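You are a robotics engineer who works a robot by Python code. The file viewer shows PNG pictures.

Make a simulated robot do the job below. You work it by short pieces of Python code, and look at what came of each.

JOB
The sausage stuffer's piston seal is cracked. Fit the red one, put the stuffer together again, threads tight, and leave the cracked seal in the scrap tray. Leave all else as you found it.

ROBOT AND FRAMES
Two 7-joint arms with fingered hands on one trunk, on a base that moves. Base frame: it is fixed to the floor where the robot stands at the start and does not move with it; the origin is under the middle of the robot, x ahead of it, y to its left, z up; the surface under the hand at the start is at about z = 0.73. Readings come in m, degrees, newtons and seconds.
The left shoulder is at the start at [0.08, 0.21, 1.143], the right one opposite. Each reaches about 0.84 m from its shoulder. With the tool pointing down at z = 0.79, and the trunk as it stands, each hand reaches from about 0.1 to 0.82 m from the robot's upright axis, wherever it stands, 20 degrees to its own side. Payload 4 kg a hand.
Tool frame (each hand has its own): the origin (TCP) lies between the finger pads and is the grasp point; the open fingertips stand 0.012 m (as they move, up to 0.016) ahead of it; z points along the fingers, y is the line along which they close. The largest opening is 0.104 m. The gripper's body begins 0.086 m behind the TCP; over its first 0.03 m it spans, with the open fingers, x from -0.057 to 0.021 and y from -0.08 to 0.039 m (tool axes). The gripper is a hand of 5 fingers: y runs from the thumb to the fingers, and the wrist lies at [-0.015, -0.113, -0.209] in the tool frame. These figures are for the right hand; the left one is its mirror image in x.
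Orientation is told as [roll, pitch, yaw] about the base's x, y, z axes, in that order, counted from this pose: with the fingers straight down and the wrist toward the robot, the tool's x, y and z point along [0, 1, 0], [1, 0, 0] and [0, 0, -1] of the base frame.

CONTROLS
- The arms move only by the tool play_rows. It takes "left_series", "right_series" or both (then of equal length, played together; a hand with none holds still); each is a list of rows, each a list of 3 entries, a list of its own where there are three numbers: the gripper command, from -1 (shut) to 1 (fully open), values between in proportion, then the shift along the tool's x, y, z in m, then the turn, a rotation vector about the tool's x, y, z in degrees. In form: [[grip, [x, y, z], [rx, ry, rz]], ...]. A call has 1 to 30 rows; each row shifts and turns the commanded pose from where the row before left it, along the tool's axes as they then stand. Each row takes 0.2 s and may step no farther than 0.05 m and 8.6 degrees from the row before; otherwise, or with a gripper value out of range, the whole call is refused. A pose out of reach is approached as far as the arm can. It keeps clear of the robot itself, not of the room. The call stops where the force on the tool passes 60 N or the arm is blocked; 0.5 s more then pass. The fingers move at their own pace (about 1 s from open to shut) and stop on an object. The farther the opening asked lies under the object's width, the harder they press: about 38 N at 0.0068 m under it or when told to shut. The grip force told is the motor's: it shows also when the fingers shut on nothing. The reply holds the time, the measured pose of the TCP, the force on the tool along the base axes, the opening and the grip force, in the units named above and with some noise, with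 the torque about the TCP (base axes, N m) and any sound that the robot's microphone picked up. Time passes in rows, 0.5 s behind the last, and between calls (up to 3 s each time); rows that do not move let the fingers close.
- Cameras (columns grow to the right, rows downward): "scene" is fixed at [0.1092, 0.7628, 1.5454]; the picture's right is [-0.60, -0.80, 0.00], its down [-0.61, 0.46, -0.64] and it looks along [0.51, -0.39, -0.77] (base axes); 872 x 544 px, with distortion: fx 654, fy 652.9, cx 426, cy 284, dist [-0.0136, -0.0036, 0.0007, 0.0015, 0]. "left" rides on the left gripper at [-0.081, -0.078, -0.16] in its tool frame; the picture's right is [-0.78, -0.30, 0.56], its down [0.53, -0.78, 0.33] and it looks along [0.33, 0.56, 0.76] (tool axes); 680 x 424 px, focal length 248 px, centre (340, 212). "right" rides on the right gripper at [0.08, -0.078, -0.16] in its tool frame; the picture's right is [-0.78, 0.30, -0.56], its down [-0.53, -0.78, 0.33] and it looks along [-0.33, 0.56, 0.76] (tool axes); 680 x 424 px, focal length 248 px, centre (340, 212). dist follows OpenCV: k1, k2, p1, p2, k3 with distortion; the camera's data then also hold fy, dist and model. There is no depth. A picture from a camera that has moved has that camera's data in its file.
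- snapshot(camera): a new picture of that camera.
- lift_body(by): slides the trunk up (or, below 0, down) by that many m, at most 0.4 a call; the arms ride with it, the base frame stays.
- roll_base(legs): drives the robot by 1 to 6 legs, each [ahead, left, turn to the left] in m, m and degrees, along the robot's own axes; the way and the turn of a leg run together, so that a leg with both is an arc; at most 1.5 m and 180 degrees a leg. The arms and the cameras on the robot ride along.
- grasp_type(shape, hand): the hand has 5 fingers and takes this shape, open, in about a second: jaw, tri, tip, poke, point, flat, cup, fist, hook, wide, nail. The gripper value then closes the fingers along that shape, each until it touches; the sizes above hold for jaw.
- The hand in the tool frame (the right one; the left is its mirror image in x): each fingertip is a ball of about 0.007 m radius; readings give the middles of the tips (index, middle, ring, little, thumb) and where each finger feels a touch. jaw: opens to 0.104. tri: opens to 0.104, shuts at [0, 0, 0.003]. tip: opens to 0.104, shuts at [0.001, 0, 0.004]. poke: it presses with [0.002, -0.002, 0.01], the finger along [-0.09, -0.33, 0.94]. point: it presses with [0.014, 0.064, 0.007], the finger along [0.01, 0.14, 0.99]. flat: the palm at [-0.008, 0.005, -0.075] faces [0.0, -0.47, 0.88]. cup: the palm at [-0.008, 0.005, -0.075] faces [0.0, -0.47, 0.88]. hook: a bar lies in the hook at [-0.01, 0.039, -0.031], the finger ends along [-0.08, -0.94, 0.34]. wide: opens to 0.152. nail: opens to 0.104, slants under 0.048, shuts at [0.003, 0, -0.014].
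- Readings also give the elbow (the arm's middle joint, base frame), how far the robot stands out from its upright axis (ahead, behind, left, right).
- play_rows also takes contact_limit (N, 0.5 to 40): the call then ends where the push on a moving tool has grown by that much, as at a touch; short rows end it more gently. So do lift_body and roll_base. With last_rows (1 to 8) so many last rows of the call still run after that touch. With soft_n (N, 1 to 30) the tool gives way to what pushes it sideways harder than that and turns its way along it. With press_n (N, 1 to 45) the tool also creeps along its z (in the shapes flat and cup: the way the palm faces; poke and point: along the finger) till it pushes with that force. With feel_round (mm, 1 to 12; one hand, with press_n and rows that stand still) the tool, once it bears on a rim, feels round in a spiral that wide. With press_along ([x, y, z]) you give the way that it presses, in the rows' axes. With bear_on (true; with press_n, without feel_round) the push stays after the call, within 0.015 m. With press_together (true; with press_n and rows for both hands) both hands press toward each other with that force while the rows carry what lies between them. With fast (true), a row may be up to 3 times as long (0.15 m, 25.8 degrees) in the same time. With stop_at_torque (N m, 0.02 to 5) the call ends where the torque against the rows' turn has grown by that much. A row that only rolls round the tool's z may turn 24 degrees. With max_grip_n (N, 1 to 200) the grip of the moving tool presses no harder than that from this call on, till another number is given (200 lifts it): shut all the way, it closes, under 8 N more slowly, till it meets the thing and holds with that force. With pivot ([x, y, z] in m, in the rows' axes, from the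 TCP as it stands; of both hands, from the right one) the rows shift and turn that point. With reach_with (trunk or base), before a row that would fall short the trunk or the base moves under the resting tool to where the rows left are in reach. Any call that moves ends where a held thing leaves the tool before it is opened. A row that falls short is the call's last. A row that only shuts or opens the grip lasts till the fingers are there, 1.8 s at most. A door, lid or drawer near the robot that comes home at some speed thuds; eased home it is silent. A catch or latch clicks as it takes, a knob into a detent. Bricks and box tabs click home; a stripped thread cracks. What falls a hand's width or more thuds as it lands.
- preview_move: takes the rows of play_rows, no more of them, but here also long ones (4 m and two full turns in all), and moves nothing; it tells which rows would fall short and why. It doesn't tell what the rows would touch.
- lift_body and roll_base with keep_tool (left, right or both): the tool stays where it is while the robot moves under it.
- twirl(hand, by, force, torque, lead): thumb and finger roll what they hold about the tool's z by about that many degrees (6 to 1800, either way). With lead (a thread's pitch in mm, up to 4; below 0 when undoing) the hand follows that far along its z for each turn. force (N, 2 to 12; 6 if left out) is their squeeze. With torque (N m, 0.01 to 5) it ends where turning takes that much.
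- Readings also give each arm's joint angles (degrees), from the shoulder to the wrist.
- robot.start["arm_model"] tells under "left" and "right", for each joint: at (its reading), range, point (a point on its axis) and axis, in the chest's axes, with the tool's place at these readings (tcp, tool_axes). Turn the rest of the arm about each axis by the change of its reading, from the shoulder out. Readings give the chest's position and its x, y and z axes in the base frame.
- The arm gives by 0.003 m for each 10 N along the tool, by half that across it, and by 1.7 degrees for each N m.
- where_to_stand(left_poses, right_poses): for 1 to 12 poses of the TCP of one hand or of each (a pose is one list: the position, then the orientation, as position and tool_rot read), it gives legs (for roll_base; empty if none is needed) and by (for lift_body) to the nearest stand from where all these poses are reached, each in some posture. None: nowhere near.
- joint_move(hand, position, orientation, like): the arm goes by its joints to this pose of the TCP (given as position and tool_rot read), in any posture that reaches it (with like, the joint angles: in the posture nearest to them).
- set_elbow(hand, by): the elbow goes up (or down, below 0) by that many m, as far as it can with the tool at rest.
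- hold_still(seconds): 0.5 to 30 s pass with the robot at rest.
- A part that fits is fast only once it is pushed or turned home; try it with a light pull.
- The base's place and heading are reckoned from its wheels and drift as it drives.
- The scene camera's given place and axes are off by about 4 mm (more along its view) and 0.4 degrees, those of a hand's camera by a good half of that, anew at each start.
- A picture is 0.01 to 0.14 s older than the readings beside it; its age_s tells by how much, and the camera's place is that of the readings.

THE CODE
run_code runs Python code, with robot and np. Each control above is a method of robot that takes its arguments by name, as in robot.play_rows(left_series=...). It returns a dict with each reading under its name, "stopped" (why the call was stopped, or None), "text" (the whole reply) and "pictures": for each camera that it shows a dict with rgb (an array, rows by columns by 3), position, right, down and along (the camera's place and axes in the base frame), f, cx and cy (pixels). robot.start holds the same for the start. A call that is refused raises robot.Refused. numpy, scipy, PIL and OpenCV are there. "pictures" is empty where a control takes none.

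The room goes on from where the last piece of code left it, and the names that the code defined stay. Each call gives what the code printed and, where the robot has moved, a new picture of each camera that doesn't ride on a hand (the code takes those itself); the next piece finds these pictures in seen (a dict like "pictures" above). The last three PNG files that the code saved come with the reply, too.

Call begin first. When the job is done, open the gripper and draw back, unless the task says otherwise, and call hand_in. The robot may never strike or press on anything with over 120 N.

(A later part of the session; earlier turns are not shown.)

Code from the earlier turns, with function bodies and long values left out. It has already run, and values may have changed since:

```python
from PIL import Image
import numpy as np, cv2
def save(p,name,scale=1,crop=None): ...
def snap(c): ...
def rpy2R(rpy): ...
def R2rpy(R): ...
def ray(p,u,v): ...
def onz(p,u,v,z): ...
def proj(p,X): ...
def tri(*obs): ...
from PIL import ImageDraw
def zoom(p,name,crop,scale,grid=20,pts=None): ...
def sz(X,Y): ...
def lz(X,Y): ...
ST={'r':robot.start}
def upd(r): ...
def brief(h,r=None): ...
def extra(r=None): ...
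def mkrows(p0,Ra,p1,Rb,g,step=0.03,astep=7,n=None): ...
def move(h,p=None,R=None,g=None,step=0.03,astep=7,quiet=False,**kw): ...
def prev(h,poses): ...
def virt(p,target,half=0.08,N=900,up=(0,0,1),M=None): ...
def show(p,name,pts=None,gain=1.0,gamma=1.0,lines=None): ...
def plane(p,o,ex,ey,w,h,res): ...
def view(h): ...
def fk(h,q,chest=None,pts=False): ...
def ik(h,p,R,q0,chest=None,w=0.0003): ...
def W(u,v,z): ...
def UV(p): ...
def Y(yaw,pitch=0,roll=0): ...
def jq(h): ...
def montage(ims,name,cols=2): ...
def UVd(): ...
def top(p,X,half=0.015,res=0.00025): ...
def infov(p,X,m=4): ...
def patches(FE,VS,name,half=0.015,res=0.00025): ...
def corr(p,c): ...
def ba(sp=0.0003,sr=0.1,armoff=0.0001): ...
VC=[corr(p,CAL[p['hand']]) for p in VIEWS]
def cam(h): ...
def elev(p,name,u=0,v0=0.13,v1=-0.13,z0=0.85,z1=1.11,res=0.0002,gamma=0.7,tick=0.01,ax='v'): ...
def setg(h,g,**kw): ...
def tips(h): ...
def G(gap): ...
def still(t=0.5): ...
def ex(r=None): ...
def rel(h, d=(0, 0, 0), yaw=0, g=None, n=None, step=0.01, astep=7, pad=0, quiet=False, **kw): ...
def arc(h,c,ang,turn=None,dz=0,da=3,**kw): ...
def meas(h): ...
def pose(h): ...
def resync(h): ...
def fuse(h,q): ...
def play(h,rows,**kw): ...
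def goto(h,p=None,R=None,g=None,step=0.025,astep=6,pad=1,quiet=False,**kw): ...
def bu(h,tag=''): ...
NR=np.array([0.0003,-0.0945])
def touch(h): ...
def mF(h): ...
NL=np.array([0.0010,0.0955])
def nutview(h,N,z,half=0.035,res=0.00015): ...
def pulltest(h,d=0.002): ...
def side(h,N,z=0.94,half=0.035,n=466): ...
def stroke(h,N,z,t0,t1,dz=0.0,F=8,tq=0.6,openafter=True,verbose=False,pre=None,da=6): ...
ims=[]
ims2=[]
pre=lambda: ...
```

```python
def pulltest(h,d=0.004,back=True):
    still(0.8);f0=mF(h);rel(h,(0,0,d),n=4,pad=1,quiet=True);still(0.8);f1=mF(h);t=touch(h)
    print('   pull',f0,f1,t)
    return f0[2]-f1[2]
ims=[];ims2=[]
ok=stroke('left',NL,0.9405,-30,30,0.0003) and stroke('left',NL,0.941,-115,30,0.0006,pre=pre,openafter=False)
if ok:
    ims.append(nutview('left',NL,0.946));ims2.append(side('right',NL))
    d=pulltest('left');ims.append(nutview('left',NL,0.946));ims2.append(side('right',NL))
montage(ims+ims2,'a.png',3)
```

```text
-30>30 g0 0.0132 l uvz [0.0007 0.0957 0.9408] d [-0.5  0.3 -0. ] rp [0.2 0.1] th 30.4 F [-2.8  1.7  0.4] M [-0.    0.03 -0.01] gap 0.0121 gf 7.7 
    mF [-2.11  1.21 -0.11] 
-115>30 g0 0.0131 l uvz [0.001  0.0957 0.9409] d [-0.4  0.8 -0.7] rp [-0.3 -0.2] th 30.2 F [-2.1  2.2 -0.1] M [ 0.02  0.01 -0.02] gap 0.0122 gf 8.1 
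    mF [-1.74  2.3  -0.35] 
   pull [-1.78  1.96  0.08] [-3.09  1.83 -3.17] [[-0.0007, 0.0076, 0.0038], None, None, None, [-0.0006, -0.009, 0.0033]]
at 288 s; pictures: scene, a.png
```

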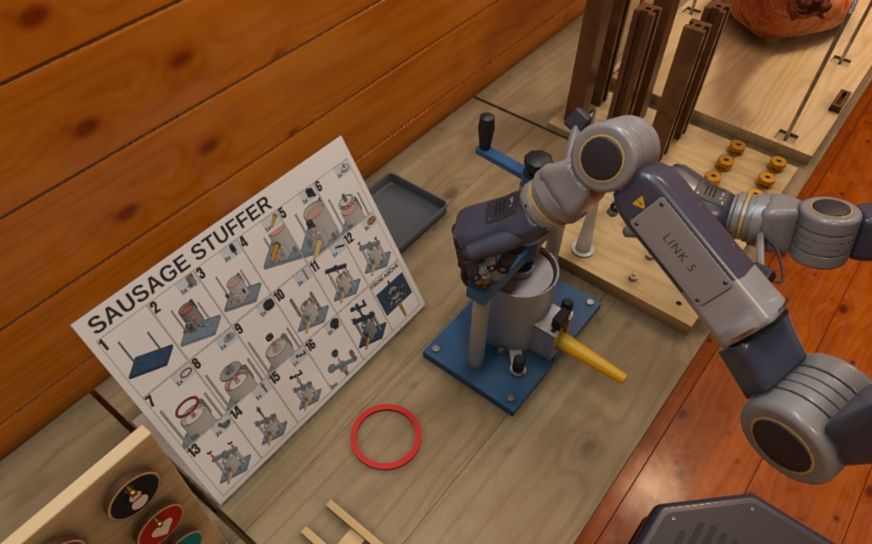

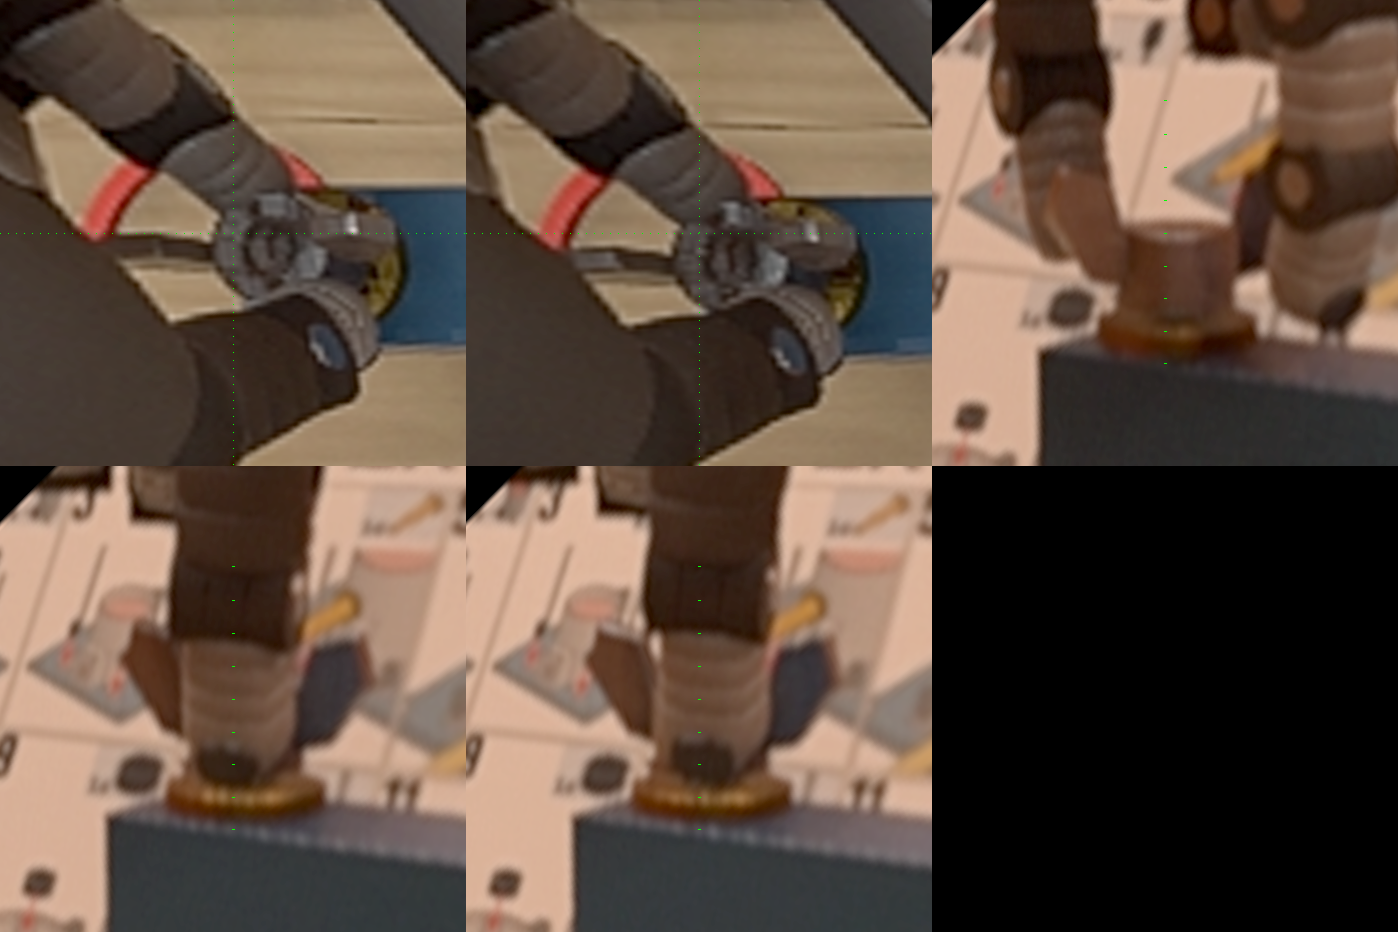

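```python
def undo(h,N,z0,seq,turns0,pitch=0.0015,other=None,maxn=4):
    ims=[];T=turns0;free=False
    for k in range(maxn):
        t0,t1,dT=seq[k%len(seq)]
        setg(h,G(0.052))
        if k: ims.append(nutview(h,N,0.946+T*pitch))
        ok=stroke(h,N,z0+T*pitch,t0,t1,dT*pitch,openafter=False,pre=(lambda: ims.append(side(other,N))) if (other and k%2) else None)
        if not ok: break
        T+=dT
        d=pulltest(h)
        if d<1.4:
            d=pulltest(h,0.003)
            if d<1.4: free=True;break
    ims.append(nutview(h,N,0.946+T*pitch))
    if other: ims.append(side(other,N))
    montage(ims,'a.png',4);print('turns',T,'free',free);return T,free
SEQL=[(-30,30,50/360),(-115,30,130/360)]
TL_,free=undo('left',NL,0.938,SEQL,2.0,other='right')
```

```text
-30>30 g0 0.0113 l uvz [0.0011 0.0958 0.9407] d [ 0.3  1.3 -0.6] rp [-0.1  0. ] th 29.8 F [2.5 2.8 0.8] M [-0.01 -0.01 -0.06] gap 0.0106 gf 7.9 
    mF [2.42 0.99 0.04] 
   pull [ 2.71  1.65 -0.16] [ 1.06  1.19 -5.09] [[-0.0015, 0.0069, 0.0048], None, None, None, [-0.0002, -0.0096, 0.0034]]
-115>30 g0 0.0127 l uvz [0.0019 0.0955 0.9418] d [-0.2  0.4 -0.3] rp [-0.2 -0.3] th 30.2 F [-3.9  1.2  0.5] M [ 0.02 -0.03 -0.07] gap 0.0127 gf 7.8 
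    mF [-3.58  1.85  1.15] 
   pull [-3.47  1.44  1.16] [-2.18  1.9  -2.67] [[-0.0011, 0.0076, 0.0037], None, None, None, [-0.0011, -0.0089, 0.0028]]
-30>30 g0 0.0160 l uvz [0.0002 0.0948 0.9416] d [-0.7 -0.6 -0.2] rp [0.  0.1] th 30.0 F [-1.2  1.2  1.7] M [-0.02 -0.03 -0.05] gap 0.014 gf 8.6 
    mF [-1.67  0.84  0.68] 
   pull [-1.77  0.6   1.03] [-1.62  0.32 -3.81] [[-0.0007, 0.009, 0.0037], None, None, None, [-0.0005, -0.0084, 0.0033]]
-115>30 g0 0.0115 l uvz [0.0008 0.0958 0.9423] d [-0.9 -0.1  0.2] rp [-0.3 -0.2] th 30.2 F [-3.5  1.7  1.6] M [-0.02  0.03 -0.06] gap 0.0106 gf 7.6 
    mF [-2.64  1.77  1.23] 
   pull [-3.38  1.77  1.39] [-3.59  1.74 -3.4 ] [[-0.0013, 0.0071, 0.0045], None, None, None, [-0.0012, -0.0088, 0.003]]
turns 3.0 free False
at 350 s; pictures: scene, a.png
```

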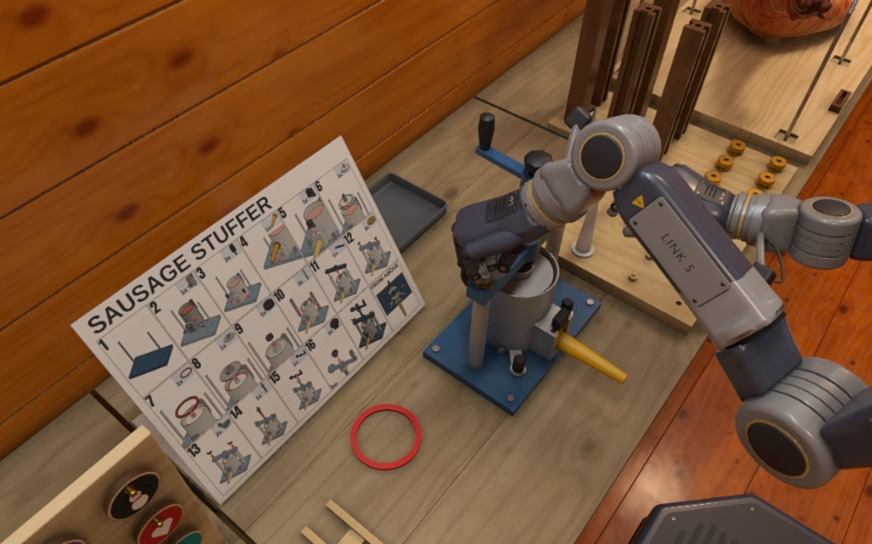

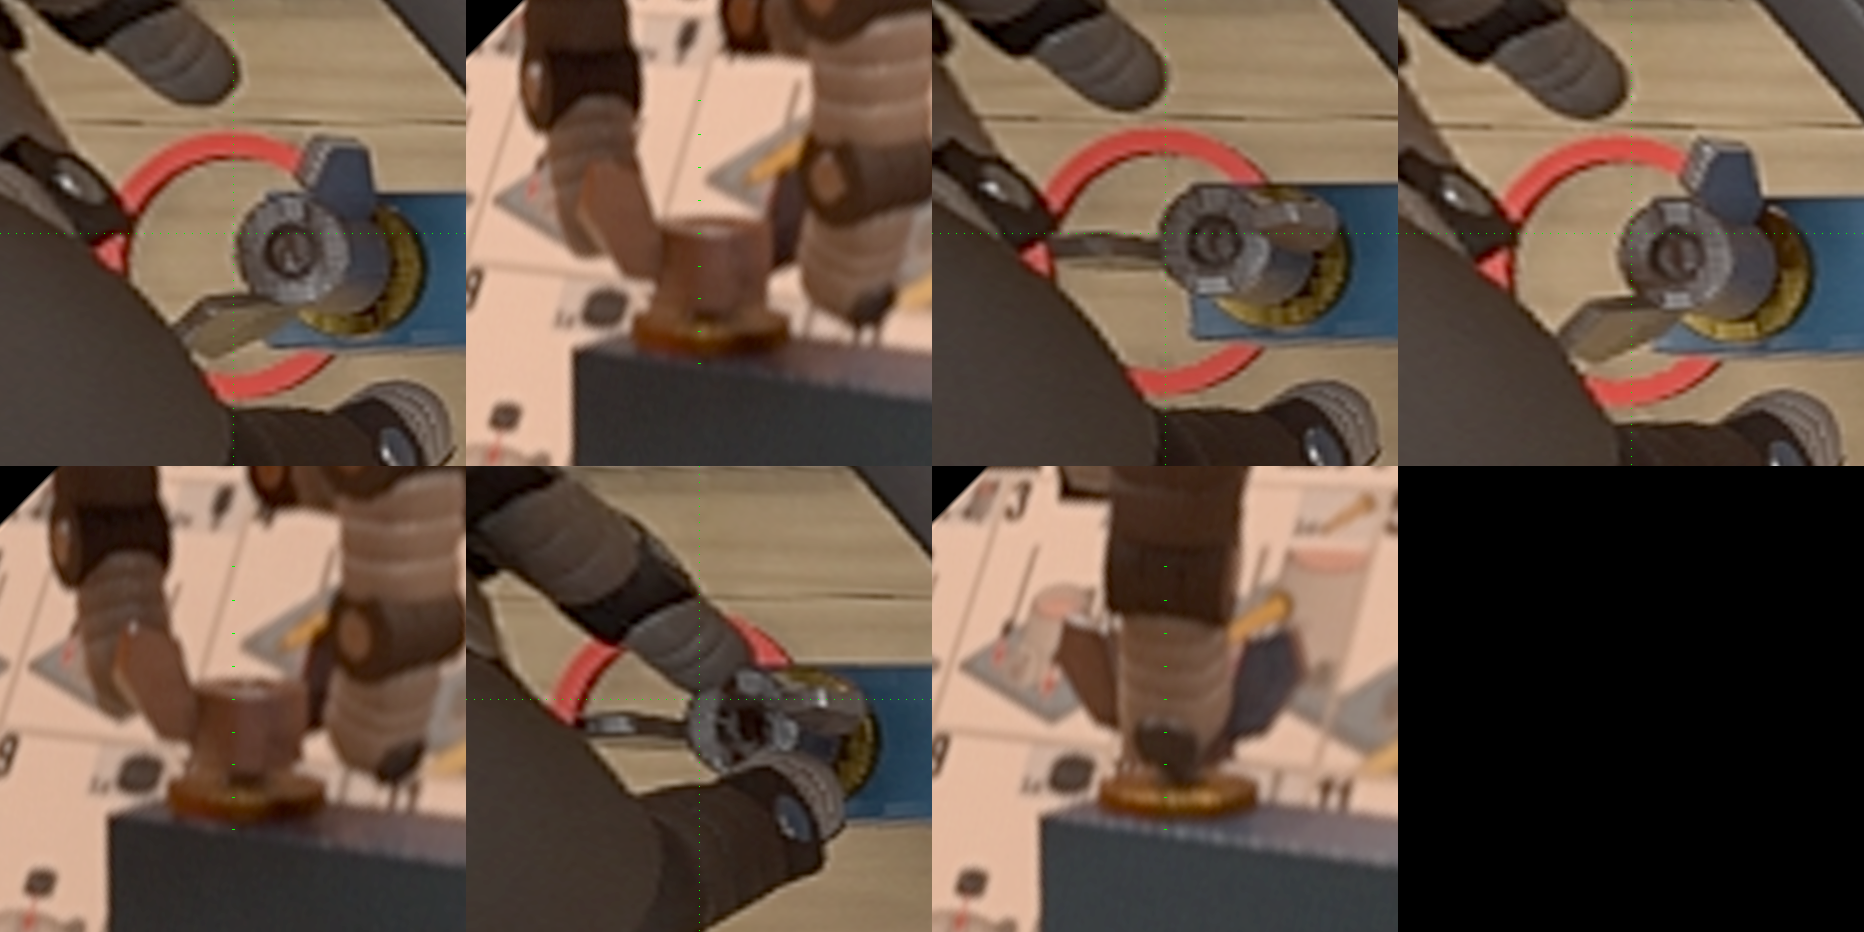

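```python
TL_,free=undo('left',NL,0.938,SEQL,3.0,other='right',maxn=6)
```

```text
-30>30 g0 0.0144 l uvz [0.0012 0.0949 0.9428] d [-0.1 -0.4 -0.1] rp [0. 0.] th 30.0 F [-0.2  2.6  0.1] M [-0.02  0.   -0.08] gap 0.0138 gf 7.6 
    mF [-0.79  2.07 -0.06] 
   pull [-0.53  2.44  0.02] [ 0.14  0.49 -4.59] [[-0.0008, 0.0073, 0.004], None, None, None, [-0.0006, -0.0088, 0.0041]]
-115>30 g0 0.0114 l uvz [0.0015 0.0954 0.9432] d [-0.5  1.   0.5] rp [-0.1 -0.1] th 30.2 F [-5.4  3.5  1.3] M [-0.01  0.01 -0.01] gap 0.0091 gf 7.6 
    mF [-3.23  3.02  1.14] 
   pull [-3.89  3.08  1.41] [-2.13  2.19 -3.53] [[-0.0009, 0.0068, 0.0058], None, None, None, [-0.0021, -0.0085, 0.0023]]
-30>30 g0 0.0111 l uvz [0.0012 0.0941 0.9438] d [ 0.3 -0.9  0. ] rp [-0.1  0.1] th 29.6 F [ 0.8  0.5 -0.5] M [-0.02  0.   -0.04] gap 0.0122 gf 4.1 
    mF [1.33 0.14 0.19] 
   pull [1.33 0.05 0.32] [ 1.88 -0.    3.73] [[0.002, 0.0068, 0.0095], None, None, None, [0.0013, -0.0084, 0.0088]]
   pull [ 1.69 -0.43  2.92] [ 2.81 -1.15 -0.52] [[0.0019, 0.0072, 0.0102], None, None, None, [0.0007, -0.0093, 0.0092]]
-115>30 g0 0.0117 l uvz [0.0011 0.0963 0.9436] d [-0.4  0.3 -0.2] rp [ 0.1 -0.1] th 30.4 F [-3.3  1.6 -0.1] M [ 0.04  0.02 -0.03] gap 0.0103 gf 7.7 
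    mF [-2.87  0.86  0.42] 
   pull [-2.73  1.56 -0.14] [-2.09  0.18 -4.61] [[0.0001, 0.0082, 0.0039], None, None, None, [-0.001, -0.0091, 0.0021]]
-30>30 g0 0.0152 l uvz [0.0012 0.0947 0.9443] d [ 0.1 -0.3  0. ] rp [-0.2 -0.1] th 30.2 F [-0.9  1.   0.9] M [0.02 0.04 0.04] gap 0.0128 gf 7.7 
    mF [-0.56  2.14 -0.33] 
   pull [-0.8   2.43  0.3 ] [-0.26  1.68 -0.82] [[-0.0018, 0.0075, 0.0039], None, None, None, [-0.0008, -0.0086, 0.0037]]
   pull [ 0.24  1.51 -1.12] [ 0.52  0.27 -0.79] [[-0.0015, 0.0066, 0.0037], None, None, None, [0.0001, -0.0099, 0.0013]]
turns 4.138888888888889 free True
at 430 s; pictures: scene, a.png
```

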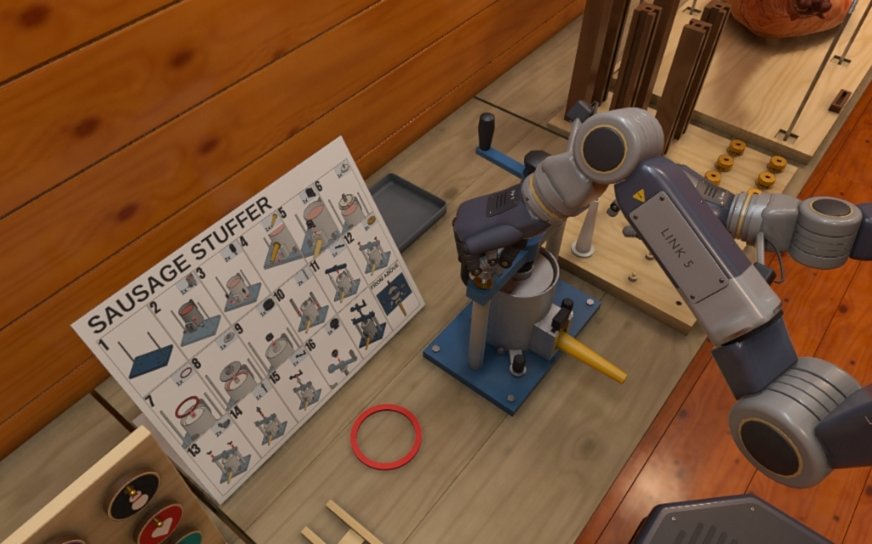

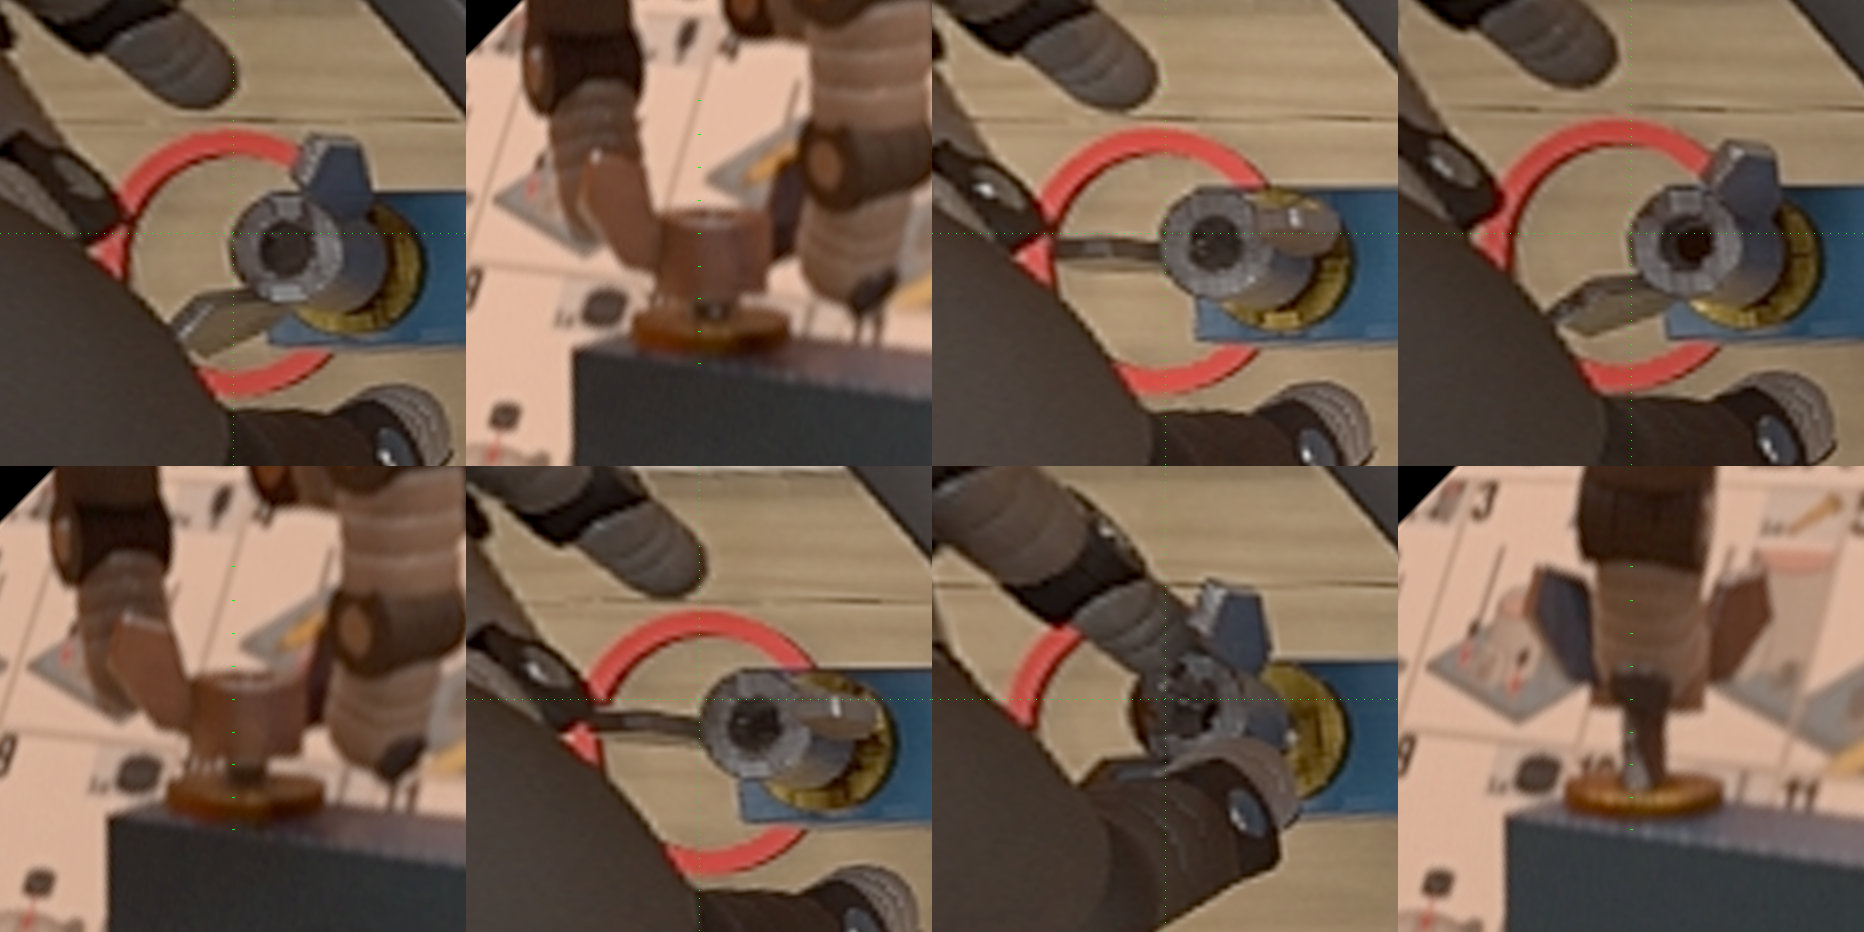

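```python
rel('left',(0,0,0.015),step=0.003);tips('left')
i1=side('right',NL,0.95);i2=nutview('left',NL,0.97)
montage([i1,i2],'a.png')
def ortho(p,name,z,u0=0.42,u1=-0.28,v0=0.5,v1=-0.5,res=0.0007,tick=0.05):
    U_,V_=UVd();im=plane(p,W(u0,v0,z),-V_,-U_,v0-v1,u0-u1,res);im=Image.fromarray(im);d=ImageDraw.Draw(im)
    for u in np.arange(np.ceil(u1/tick)*tick,u0,tick):
        y=(u0-u)/res;d.text((0,y-5),'%.3f'%u,fill=(255,255,0))
        for v in np.arange(np.ceil(v1/tick)*tick,v0,tick):
            x=(v0-v)/res;d.point([(x,y),(x+1,y),(x-1,y),(x,y+1),(x,y-1)],fill=(0,255,0))
    for v in np.arange(np.ceil(v1/tick)*tick,v0,tick): d.text(((v0-v)/res-8,0),'%d'%round(v*1000),fill=(255,255,0))
    if name: im.save(name)
    return np.array(im)
ortho(VC[1],'b.png',0.729);ortho(VC[7],'c.png',0.748)
```

```text
l uvz [0.0009 0.0952 0.9661] d [-0.6  0.3 -1.1] rp [-0.1 -0.1] th 29.9 F [-0.  -0.1 -0.4] M [0. 0. 0.] gap 0.0138 gf 7.7 
  > left_touch: [[-0.0022, 0.0073, 0.0046], -, -, -, [-0.0002, -0.0092, 0.0034]]
  tips [[-0.0007, 0.0121, 0.0041], [0.0088, -0.002, -0.0594], [0.0247, -0.0046, -0.0656], [0.0371, -0.0055, -0.0701], [-0.0006, -0.0146, 0.0025]] gap 0.0138
at 431 s; pictures: scene, a.png, b.png, c.png
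```

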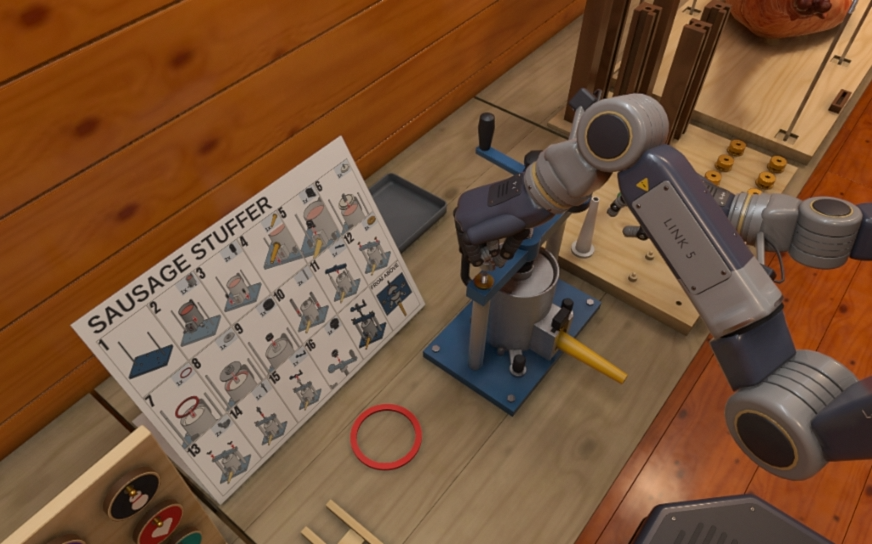

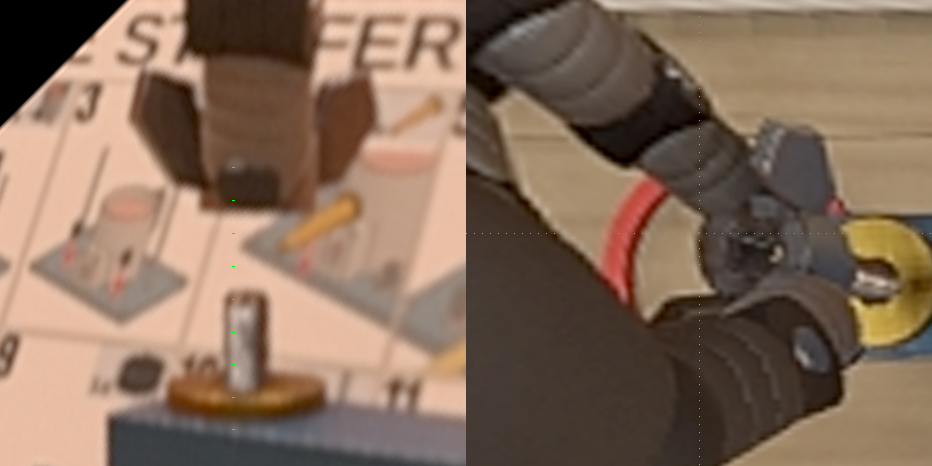

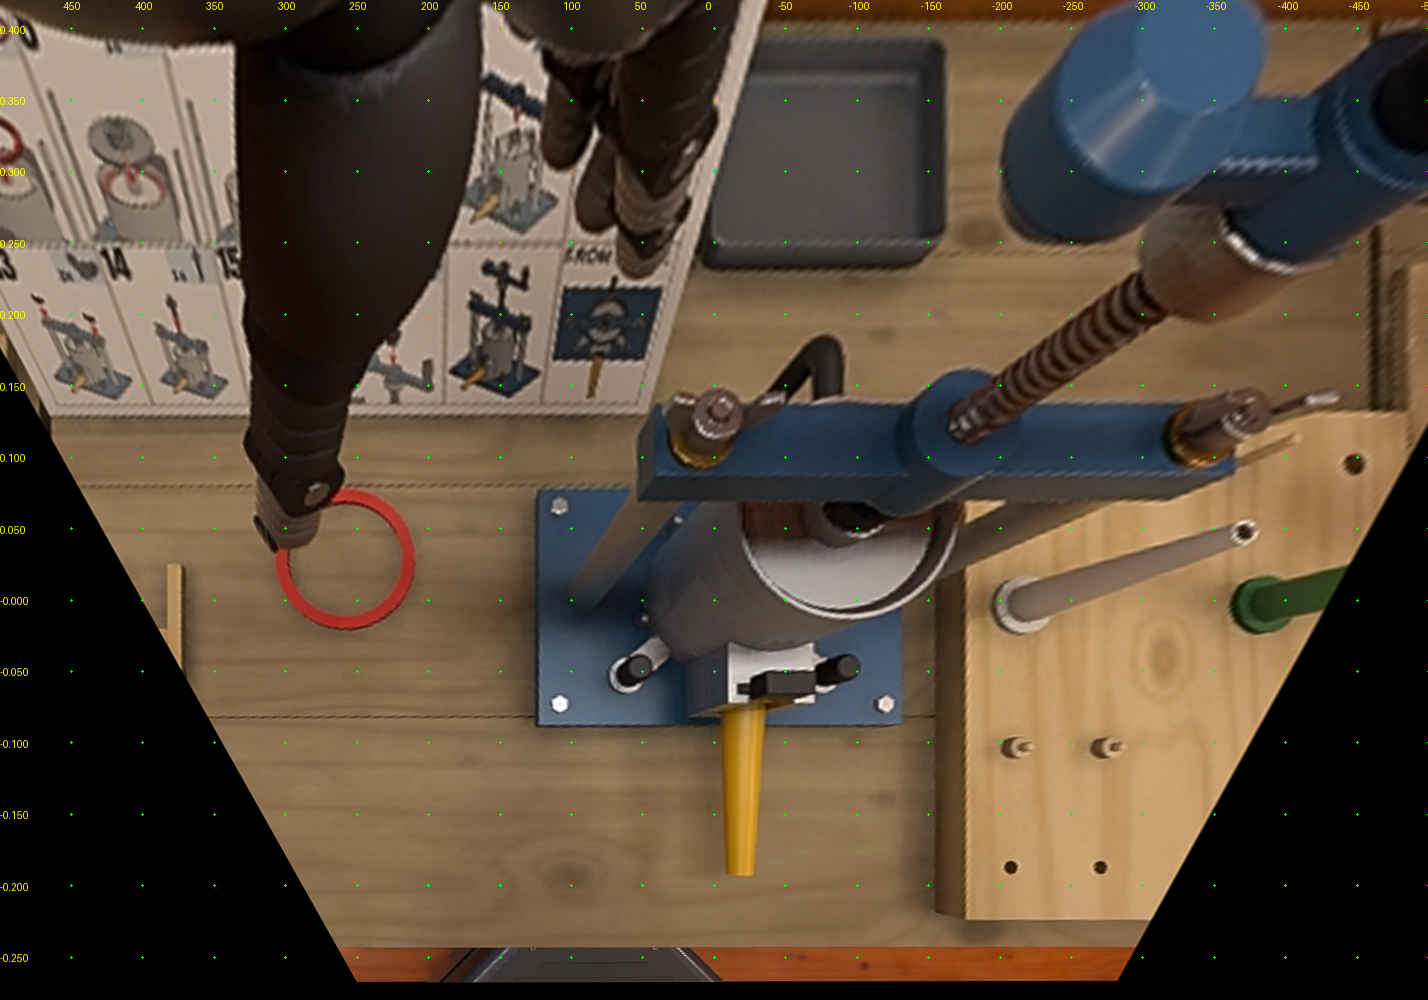

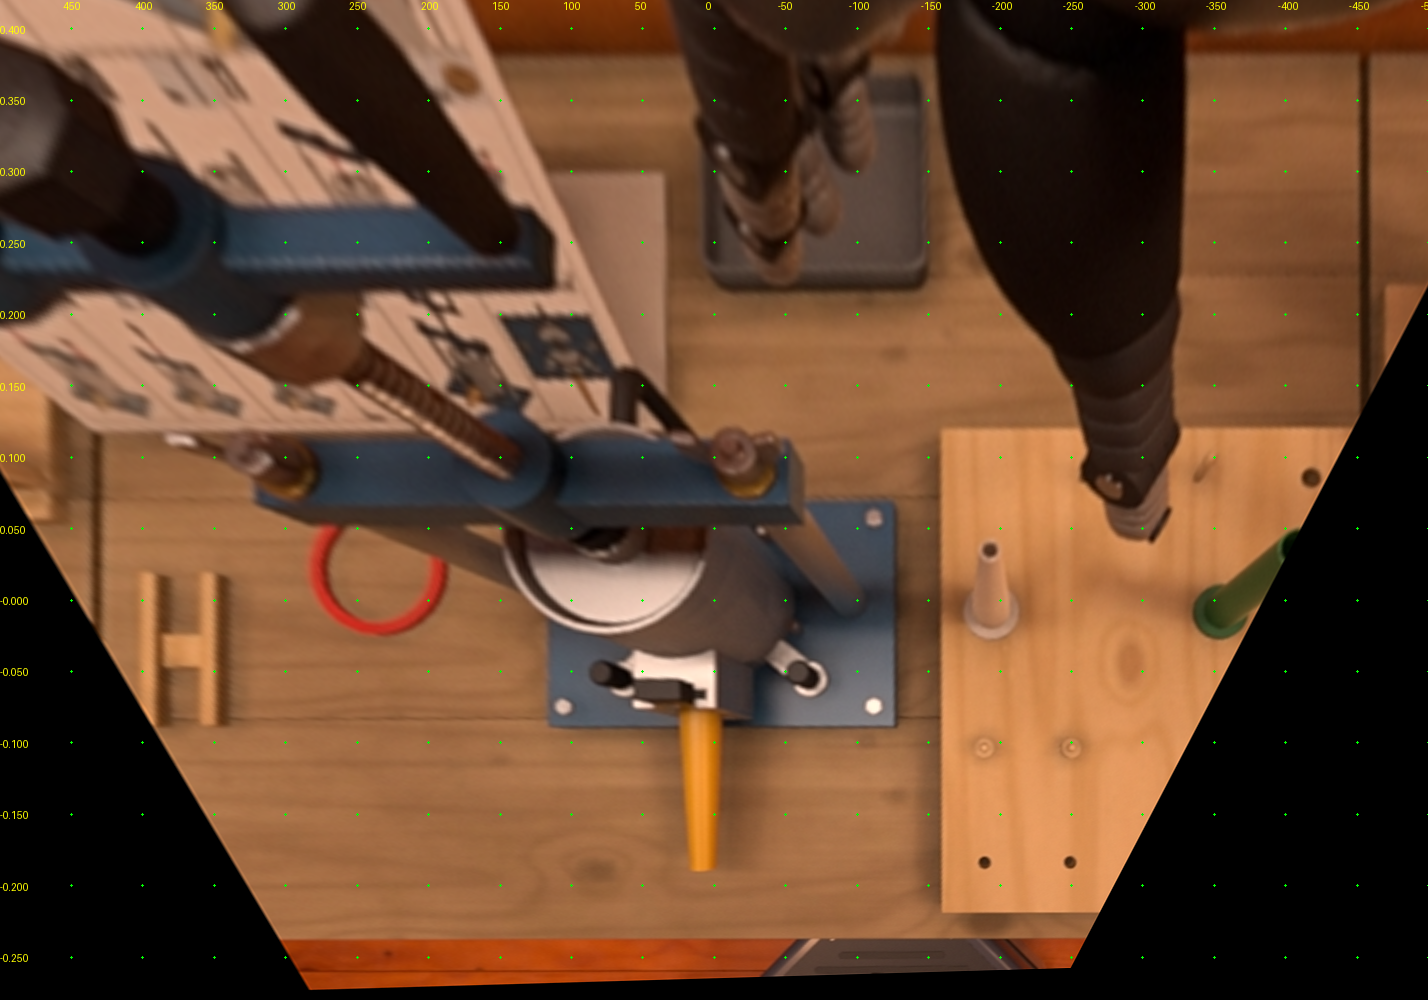

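```python
PK={'wnL':(-0.15,0.35)}
goto('left',W(-0.03,0.17,0.975),Y(0),quiet=True)
goto('left',W(*PK['wnL'],0.90),Y(-30),quiet=True)
goto('left',W(*PK['wnL'],0.765),Y(-30),step=0.02);jq('left')
r=goto('left',W(*PK['wnL'],0.735),Y(-30),step=0.002,contact_limit=2.5)
still(0.5);print(mF('left'),touch('left'))
show(virt(cam('left'),W(*PK['wnL'],0.74),0.04,600),'a.png',gamma=0.7)
```

```text
l uvz [-0.1502  0.3496  0.7651] d [-0.3 -0.5  0.1] rp [0. 0.] th -29.8 F [ 0.3  0.1 -0.2] M [0.   0.01 0.01] gap 0.014 gf 7.7 
  > left_touch: [[-0.0008, 0.0057, 0.0039], -, -, -, [0.0, -0.0099, 0.0032]]
  q [26.5, 14.1, 24.4, 70.9, 31.3, -78.9, -85.7] elbow [-0.4337  0.1857  0.9871]
 l uvz [-0.1499  0.35    0.735 ] d [ 0.2 -0.   0.1] rp [0.  0.1] th -29.8 F [ 1.3  0.1 -0.8] M [ 0.02  0.   -0.06] gap 0.0143 gf 8.0 
  > left_touch: [[-0.0006, 0.0065, 0.0045], -, -, -, [0.0006, -0.0098, 0.0028]]
[ 0.04  0.22 -0.46] [[-0.0007, 0.0059, 0.0035], None, None, None, [-0.0007, -0.0104, 0.0028]]
at 442 s; pictures: scene, a.png
```

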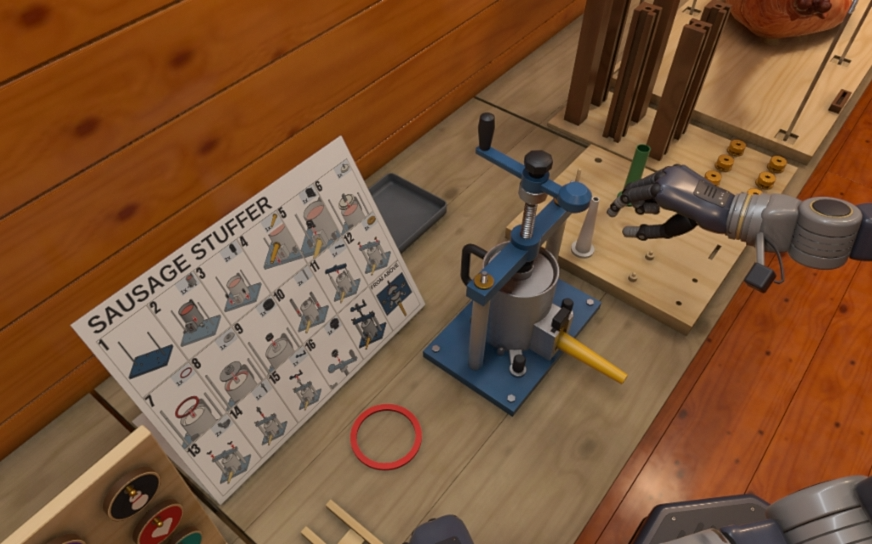

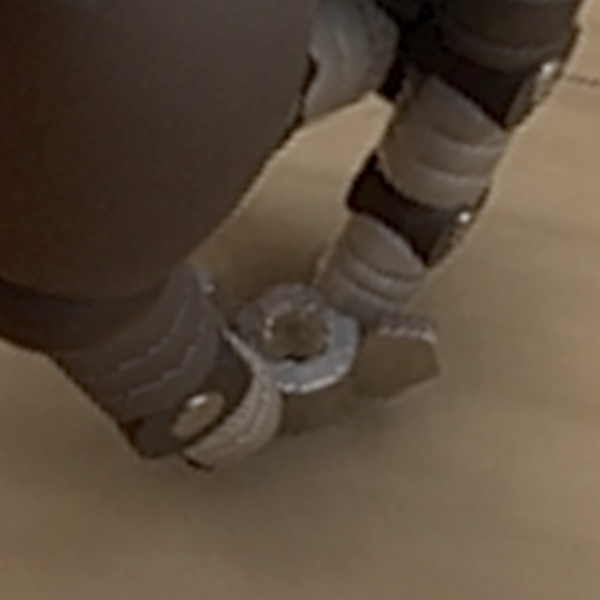

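```python
def down(h,maxd,thr=1.5,step=0.001,verbose=True):
    still(0.6);f0=mF(h)
    for i in range(int(round(maxd/step))):
        r=rel(h,(0,0,-step),n=1,pad=4,quiet=True);f=mF(h)
        if verbose: print('   z %.4f'%pose(h)[0][2],f-f0)
        if f[2]-f0[2]>thr or r['stopped']: return True
    return False
print(down('left',0.012));bu('left');ex()
show(virt(cam('left'),W(*PK['wnL'],0.73),0.04,600),'a.png',gamma=0.7)
```

```text
z 0.7342 [ 0.14 -0.13 -0.21]
   z 0.7332 [ 0.16 -0.28  0.21]
   z 0.7321 [0.18 0.21 1.46]
   z 0.7311 [-0.03  0.57  3.34]
True
 l uvz [-0.1501  0.35    0.7311] d [ 0.2 -0.7  0.6] rp [0.1 0. ] th -29.8 F [-0.4  1.1  3.6] M [0.01 0.01 0.02] gap 0.0148 gf 8.0 
  > left_mean force: [-0.46, 0.63, 3.27]
  > left_touch: [[-0.0008, 0.007, 0.0045], -, -, -, [-0.0002, -0.0098, 0.001]]
  > right_mean force: [-0.01, -0.04, -0.42]
at 447 s; pictures: scene, a.png
```

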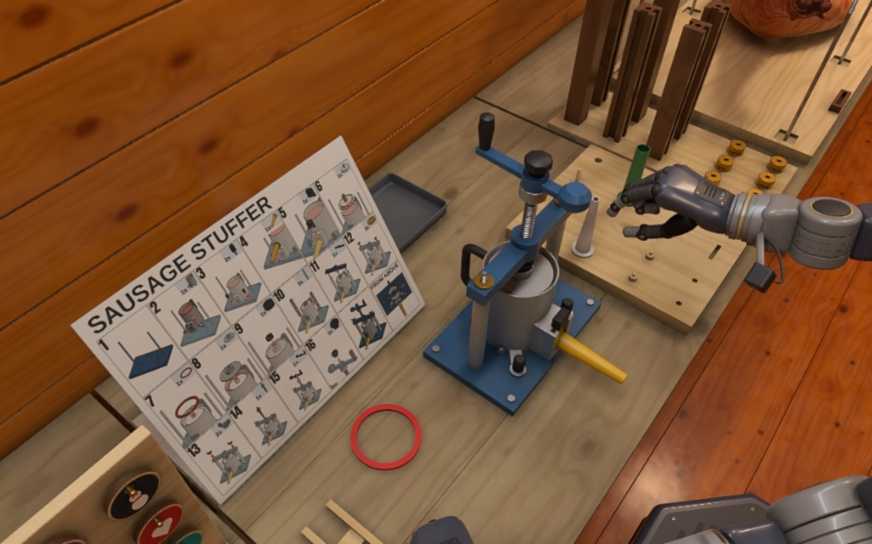

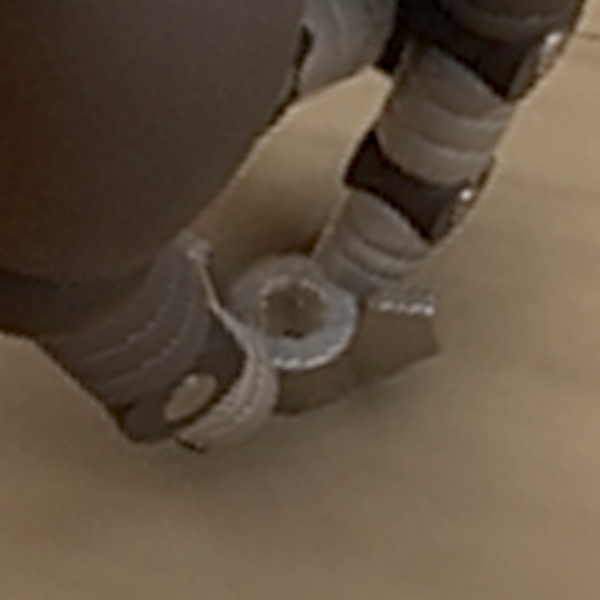

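```python
rel('left',(0,0,0.0008),n=1,quiet=True)
setg('left',G(0.03));setg('left',G(0.045))
rel('left',(0,0,0.04),step=0.008)
ZT=0.720
a=nutview('left',PK['wnL'],ZT+0.012)
goto('left',W(-0.10,0.30,0.98),Y(-10),quiet=True)
goto('right',W(-0.10,-0.16,0.99),Y(5,-20),quiet=True)
goto('right',W(-0.02,-0.14,0.985),Y(10),g=G(0.036),quiet=True);jq('right')
for z in (0.975,0.97,0.965): goto('right',W(*NR,z),Y(0),quiet=True)
bu('right');jq('right')
goto('left',W(-0.10,0.17,0.97),Y(-5,-25),g=-0.6,quiet=True)
goto('left',W(-0.08,0.12,0.915),Y(-8,-42),step=0.015);jq('left')
montage([a,nutview('right',NR,0.938),side('left',NR)],'a.png',3)
```

```text
l uvz [-0.1501  0.3502  0.7718] d [ 0.   1.  -0.1] rp [0.1 0.1] th -30.0 F [0.2 0.  0.8] M [-0.01  0.01 -0.01] gap 0.0452 gf 0.0 
  q [-46.9, 37.3, 48.7, 96.0, -18.7, -83.8, -18.5] elbow [-0.38   -0.1165  1.0366]
 r uvz [ 0.0003 -0.0945  0.9651] d [-0.1 -0.2  0.4] rp [0.1 0.3] th -0.0 F [-0.6 -0.4  0. ] M [0.05 0.04 0.03] gap 0.0349 gf 0.1 
  q [-52.1, 39.7, 47.8, 86.5, -30.4, -75.5, -0.3] elbow [-0.3844 -0.0995  1.0448]
 l uvz [-0.0802  0.1202  0.9143] d [-0.3  0.3 -1.1] rp [ -0.1 -41.8] th -7.8 F [-0.3  0.4  0.1] M [ 0.02 -0.   -0.03] gap 0.0199 gf 0.0 
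  q [-16.0, -19.2, 9.8, 102.7, 25.6, -5.2, -22.7] elbow [-0.6013  0.1981  1.0093]
at 463 s; pictures: scene, a.png
```

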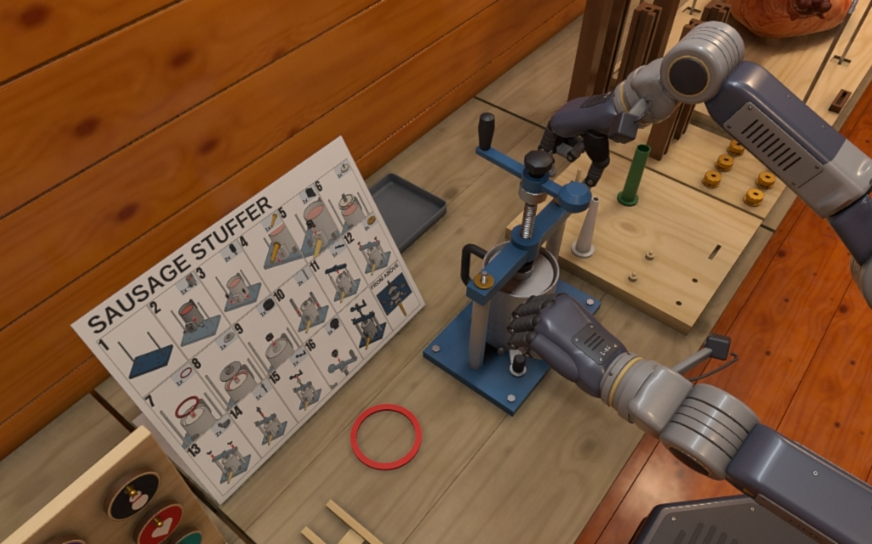

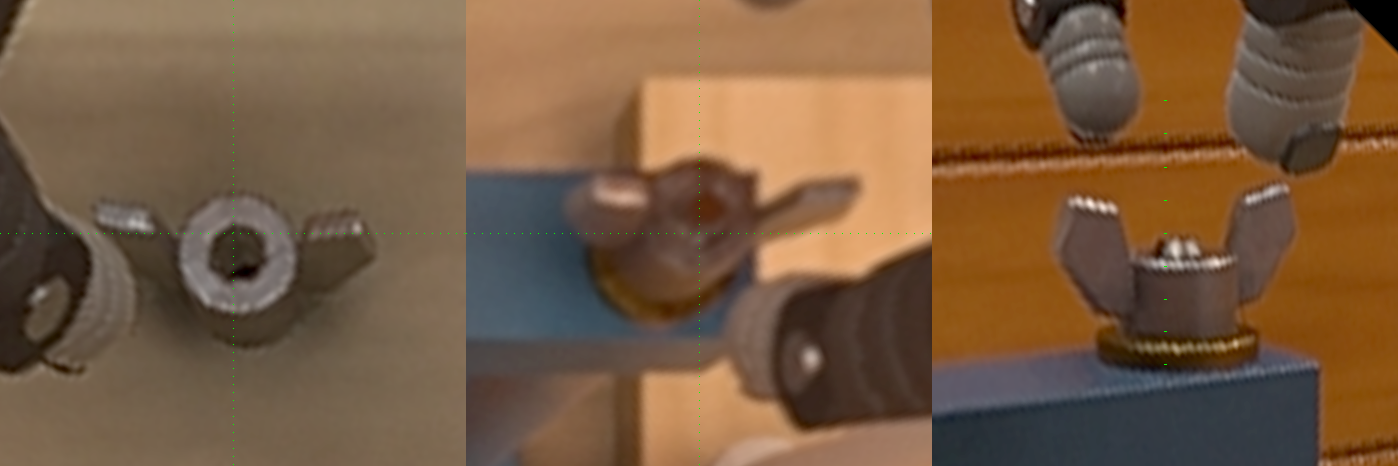

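```python
r=upd(robot.set_elbow(hand='right',by=-0.1));jq('right');resync('right')
NR=np.array([0.0025,-0.095])
goto('right',W(*NR,0.96),Y(0));ims=[nutview('right',NR,0.937)]
goto('right',W(*NR,0.938),Y(0),step=0.004,contact_limit=4);ims+=[nutview('right',NR,0.937),side('left',NR)]
for v in (-0.093,-0.095,-0.097):
    goto('right',W(NR[0],v,0.938),Y(0),quiet=True)
    setg('right',-1,max_grip_n=8);still(1.0);bu('right');print('   mF',mF('right'),touch('right'),ST['r']['right_fingertips'][0],ST['r']['right_fingertips'][4])
    ims.append(side('left',NR))
    setg('right',G(0.030))
montage(ims,'a.png',3)
```

```text
q [-31.3, 32.1, 15.2, 86.4, -18.3, -81.3, 13.2] elbow [-0.3651 -0.1699  1.0193]
 r uvz [ 0.0029 -0.0947  0.9602] d [0.4 0.3 0.2] rp [ 0.4 -0.1] th 0.2 F [-0.1 -0.3 -0.5] M [0.01 0.01 0.  ] gap 0.0349 gf 0.0 
 r uvz [ 0.0019 -0.0948  0.938 ] d [-1.1  0.3  0.1] rp [ 0.4 -0.1] th 0.2 F [-0.  -0.2 -0.3] M [0.01 0.01 0.02] gap 0.0349 gf 0.1 
 r uvz [ 0.0029 -0.0927  0.9381] d [ 1.1  1.  -0.3] rp [ 0.4 -0.1] th 0.2 F [-0.4  0.8 -1. ] M [-0.01  0.04 -0.03] gap 0.0131 gf 6.4 
   mF [ 0.25  0.48 -0.07] [[-0.0002, 0.0061, 0.004], None, None, None, [-0.0019, -0.0118, 0.0025]] [0.0013, 0.0101, 0.0047] [0.0004, -0.0174, 0.003]
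 r uvz [ 0.0024 -0.0949  0.9381] d [-0.4 -0.3 -1.5] rp [-0.5  0.1] th 0.2 F [-1.   0.5 -0.3] M [ 0.02 -0.03 -0.02] gap 0.0142 gf 8.4 
   mF [-0.75  0.11  0.22] [[-0.0004, 0.0066, 0.0033], None, None, None, [0.0001, -0.0113, 0.0036]] [0.0008, 0.011, 0.0042] [-0.0003, -0.0177, 0.0027]
 r uvz [ 0.0025 -0.097   0.9379] d [ 0.1 -0.5 -0.4] rp [0.4 0.1] th 0.2 F [-0.3 -1.5 -0.4] M [-0.01  0.01 -0.01] gap 0.0084 gf 6.2 
   mF [ 0.   -1.71  0.11] [[0.0034, 0.0065, 0.0042], None, None, None, [0.0023, -0.0103, 0.003]] [0.0008, 0.0108, 0.0046] [-0.001, -0.0163, 0.003]
at 481 s; pictures: scene, a.png
```

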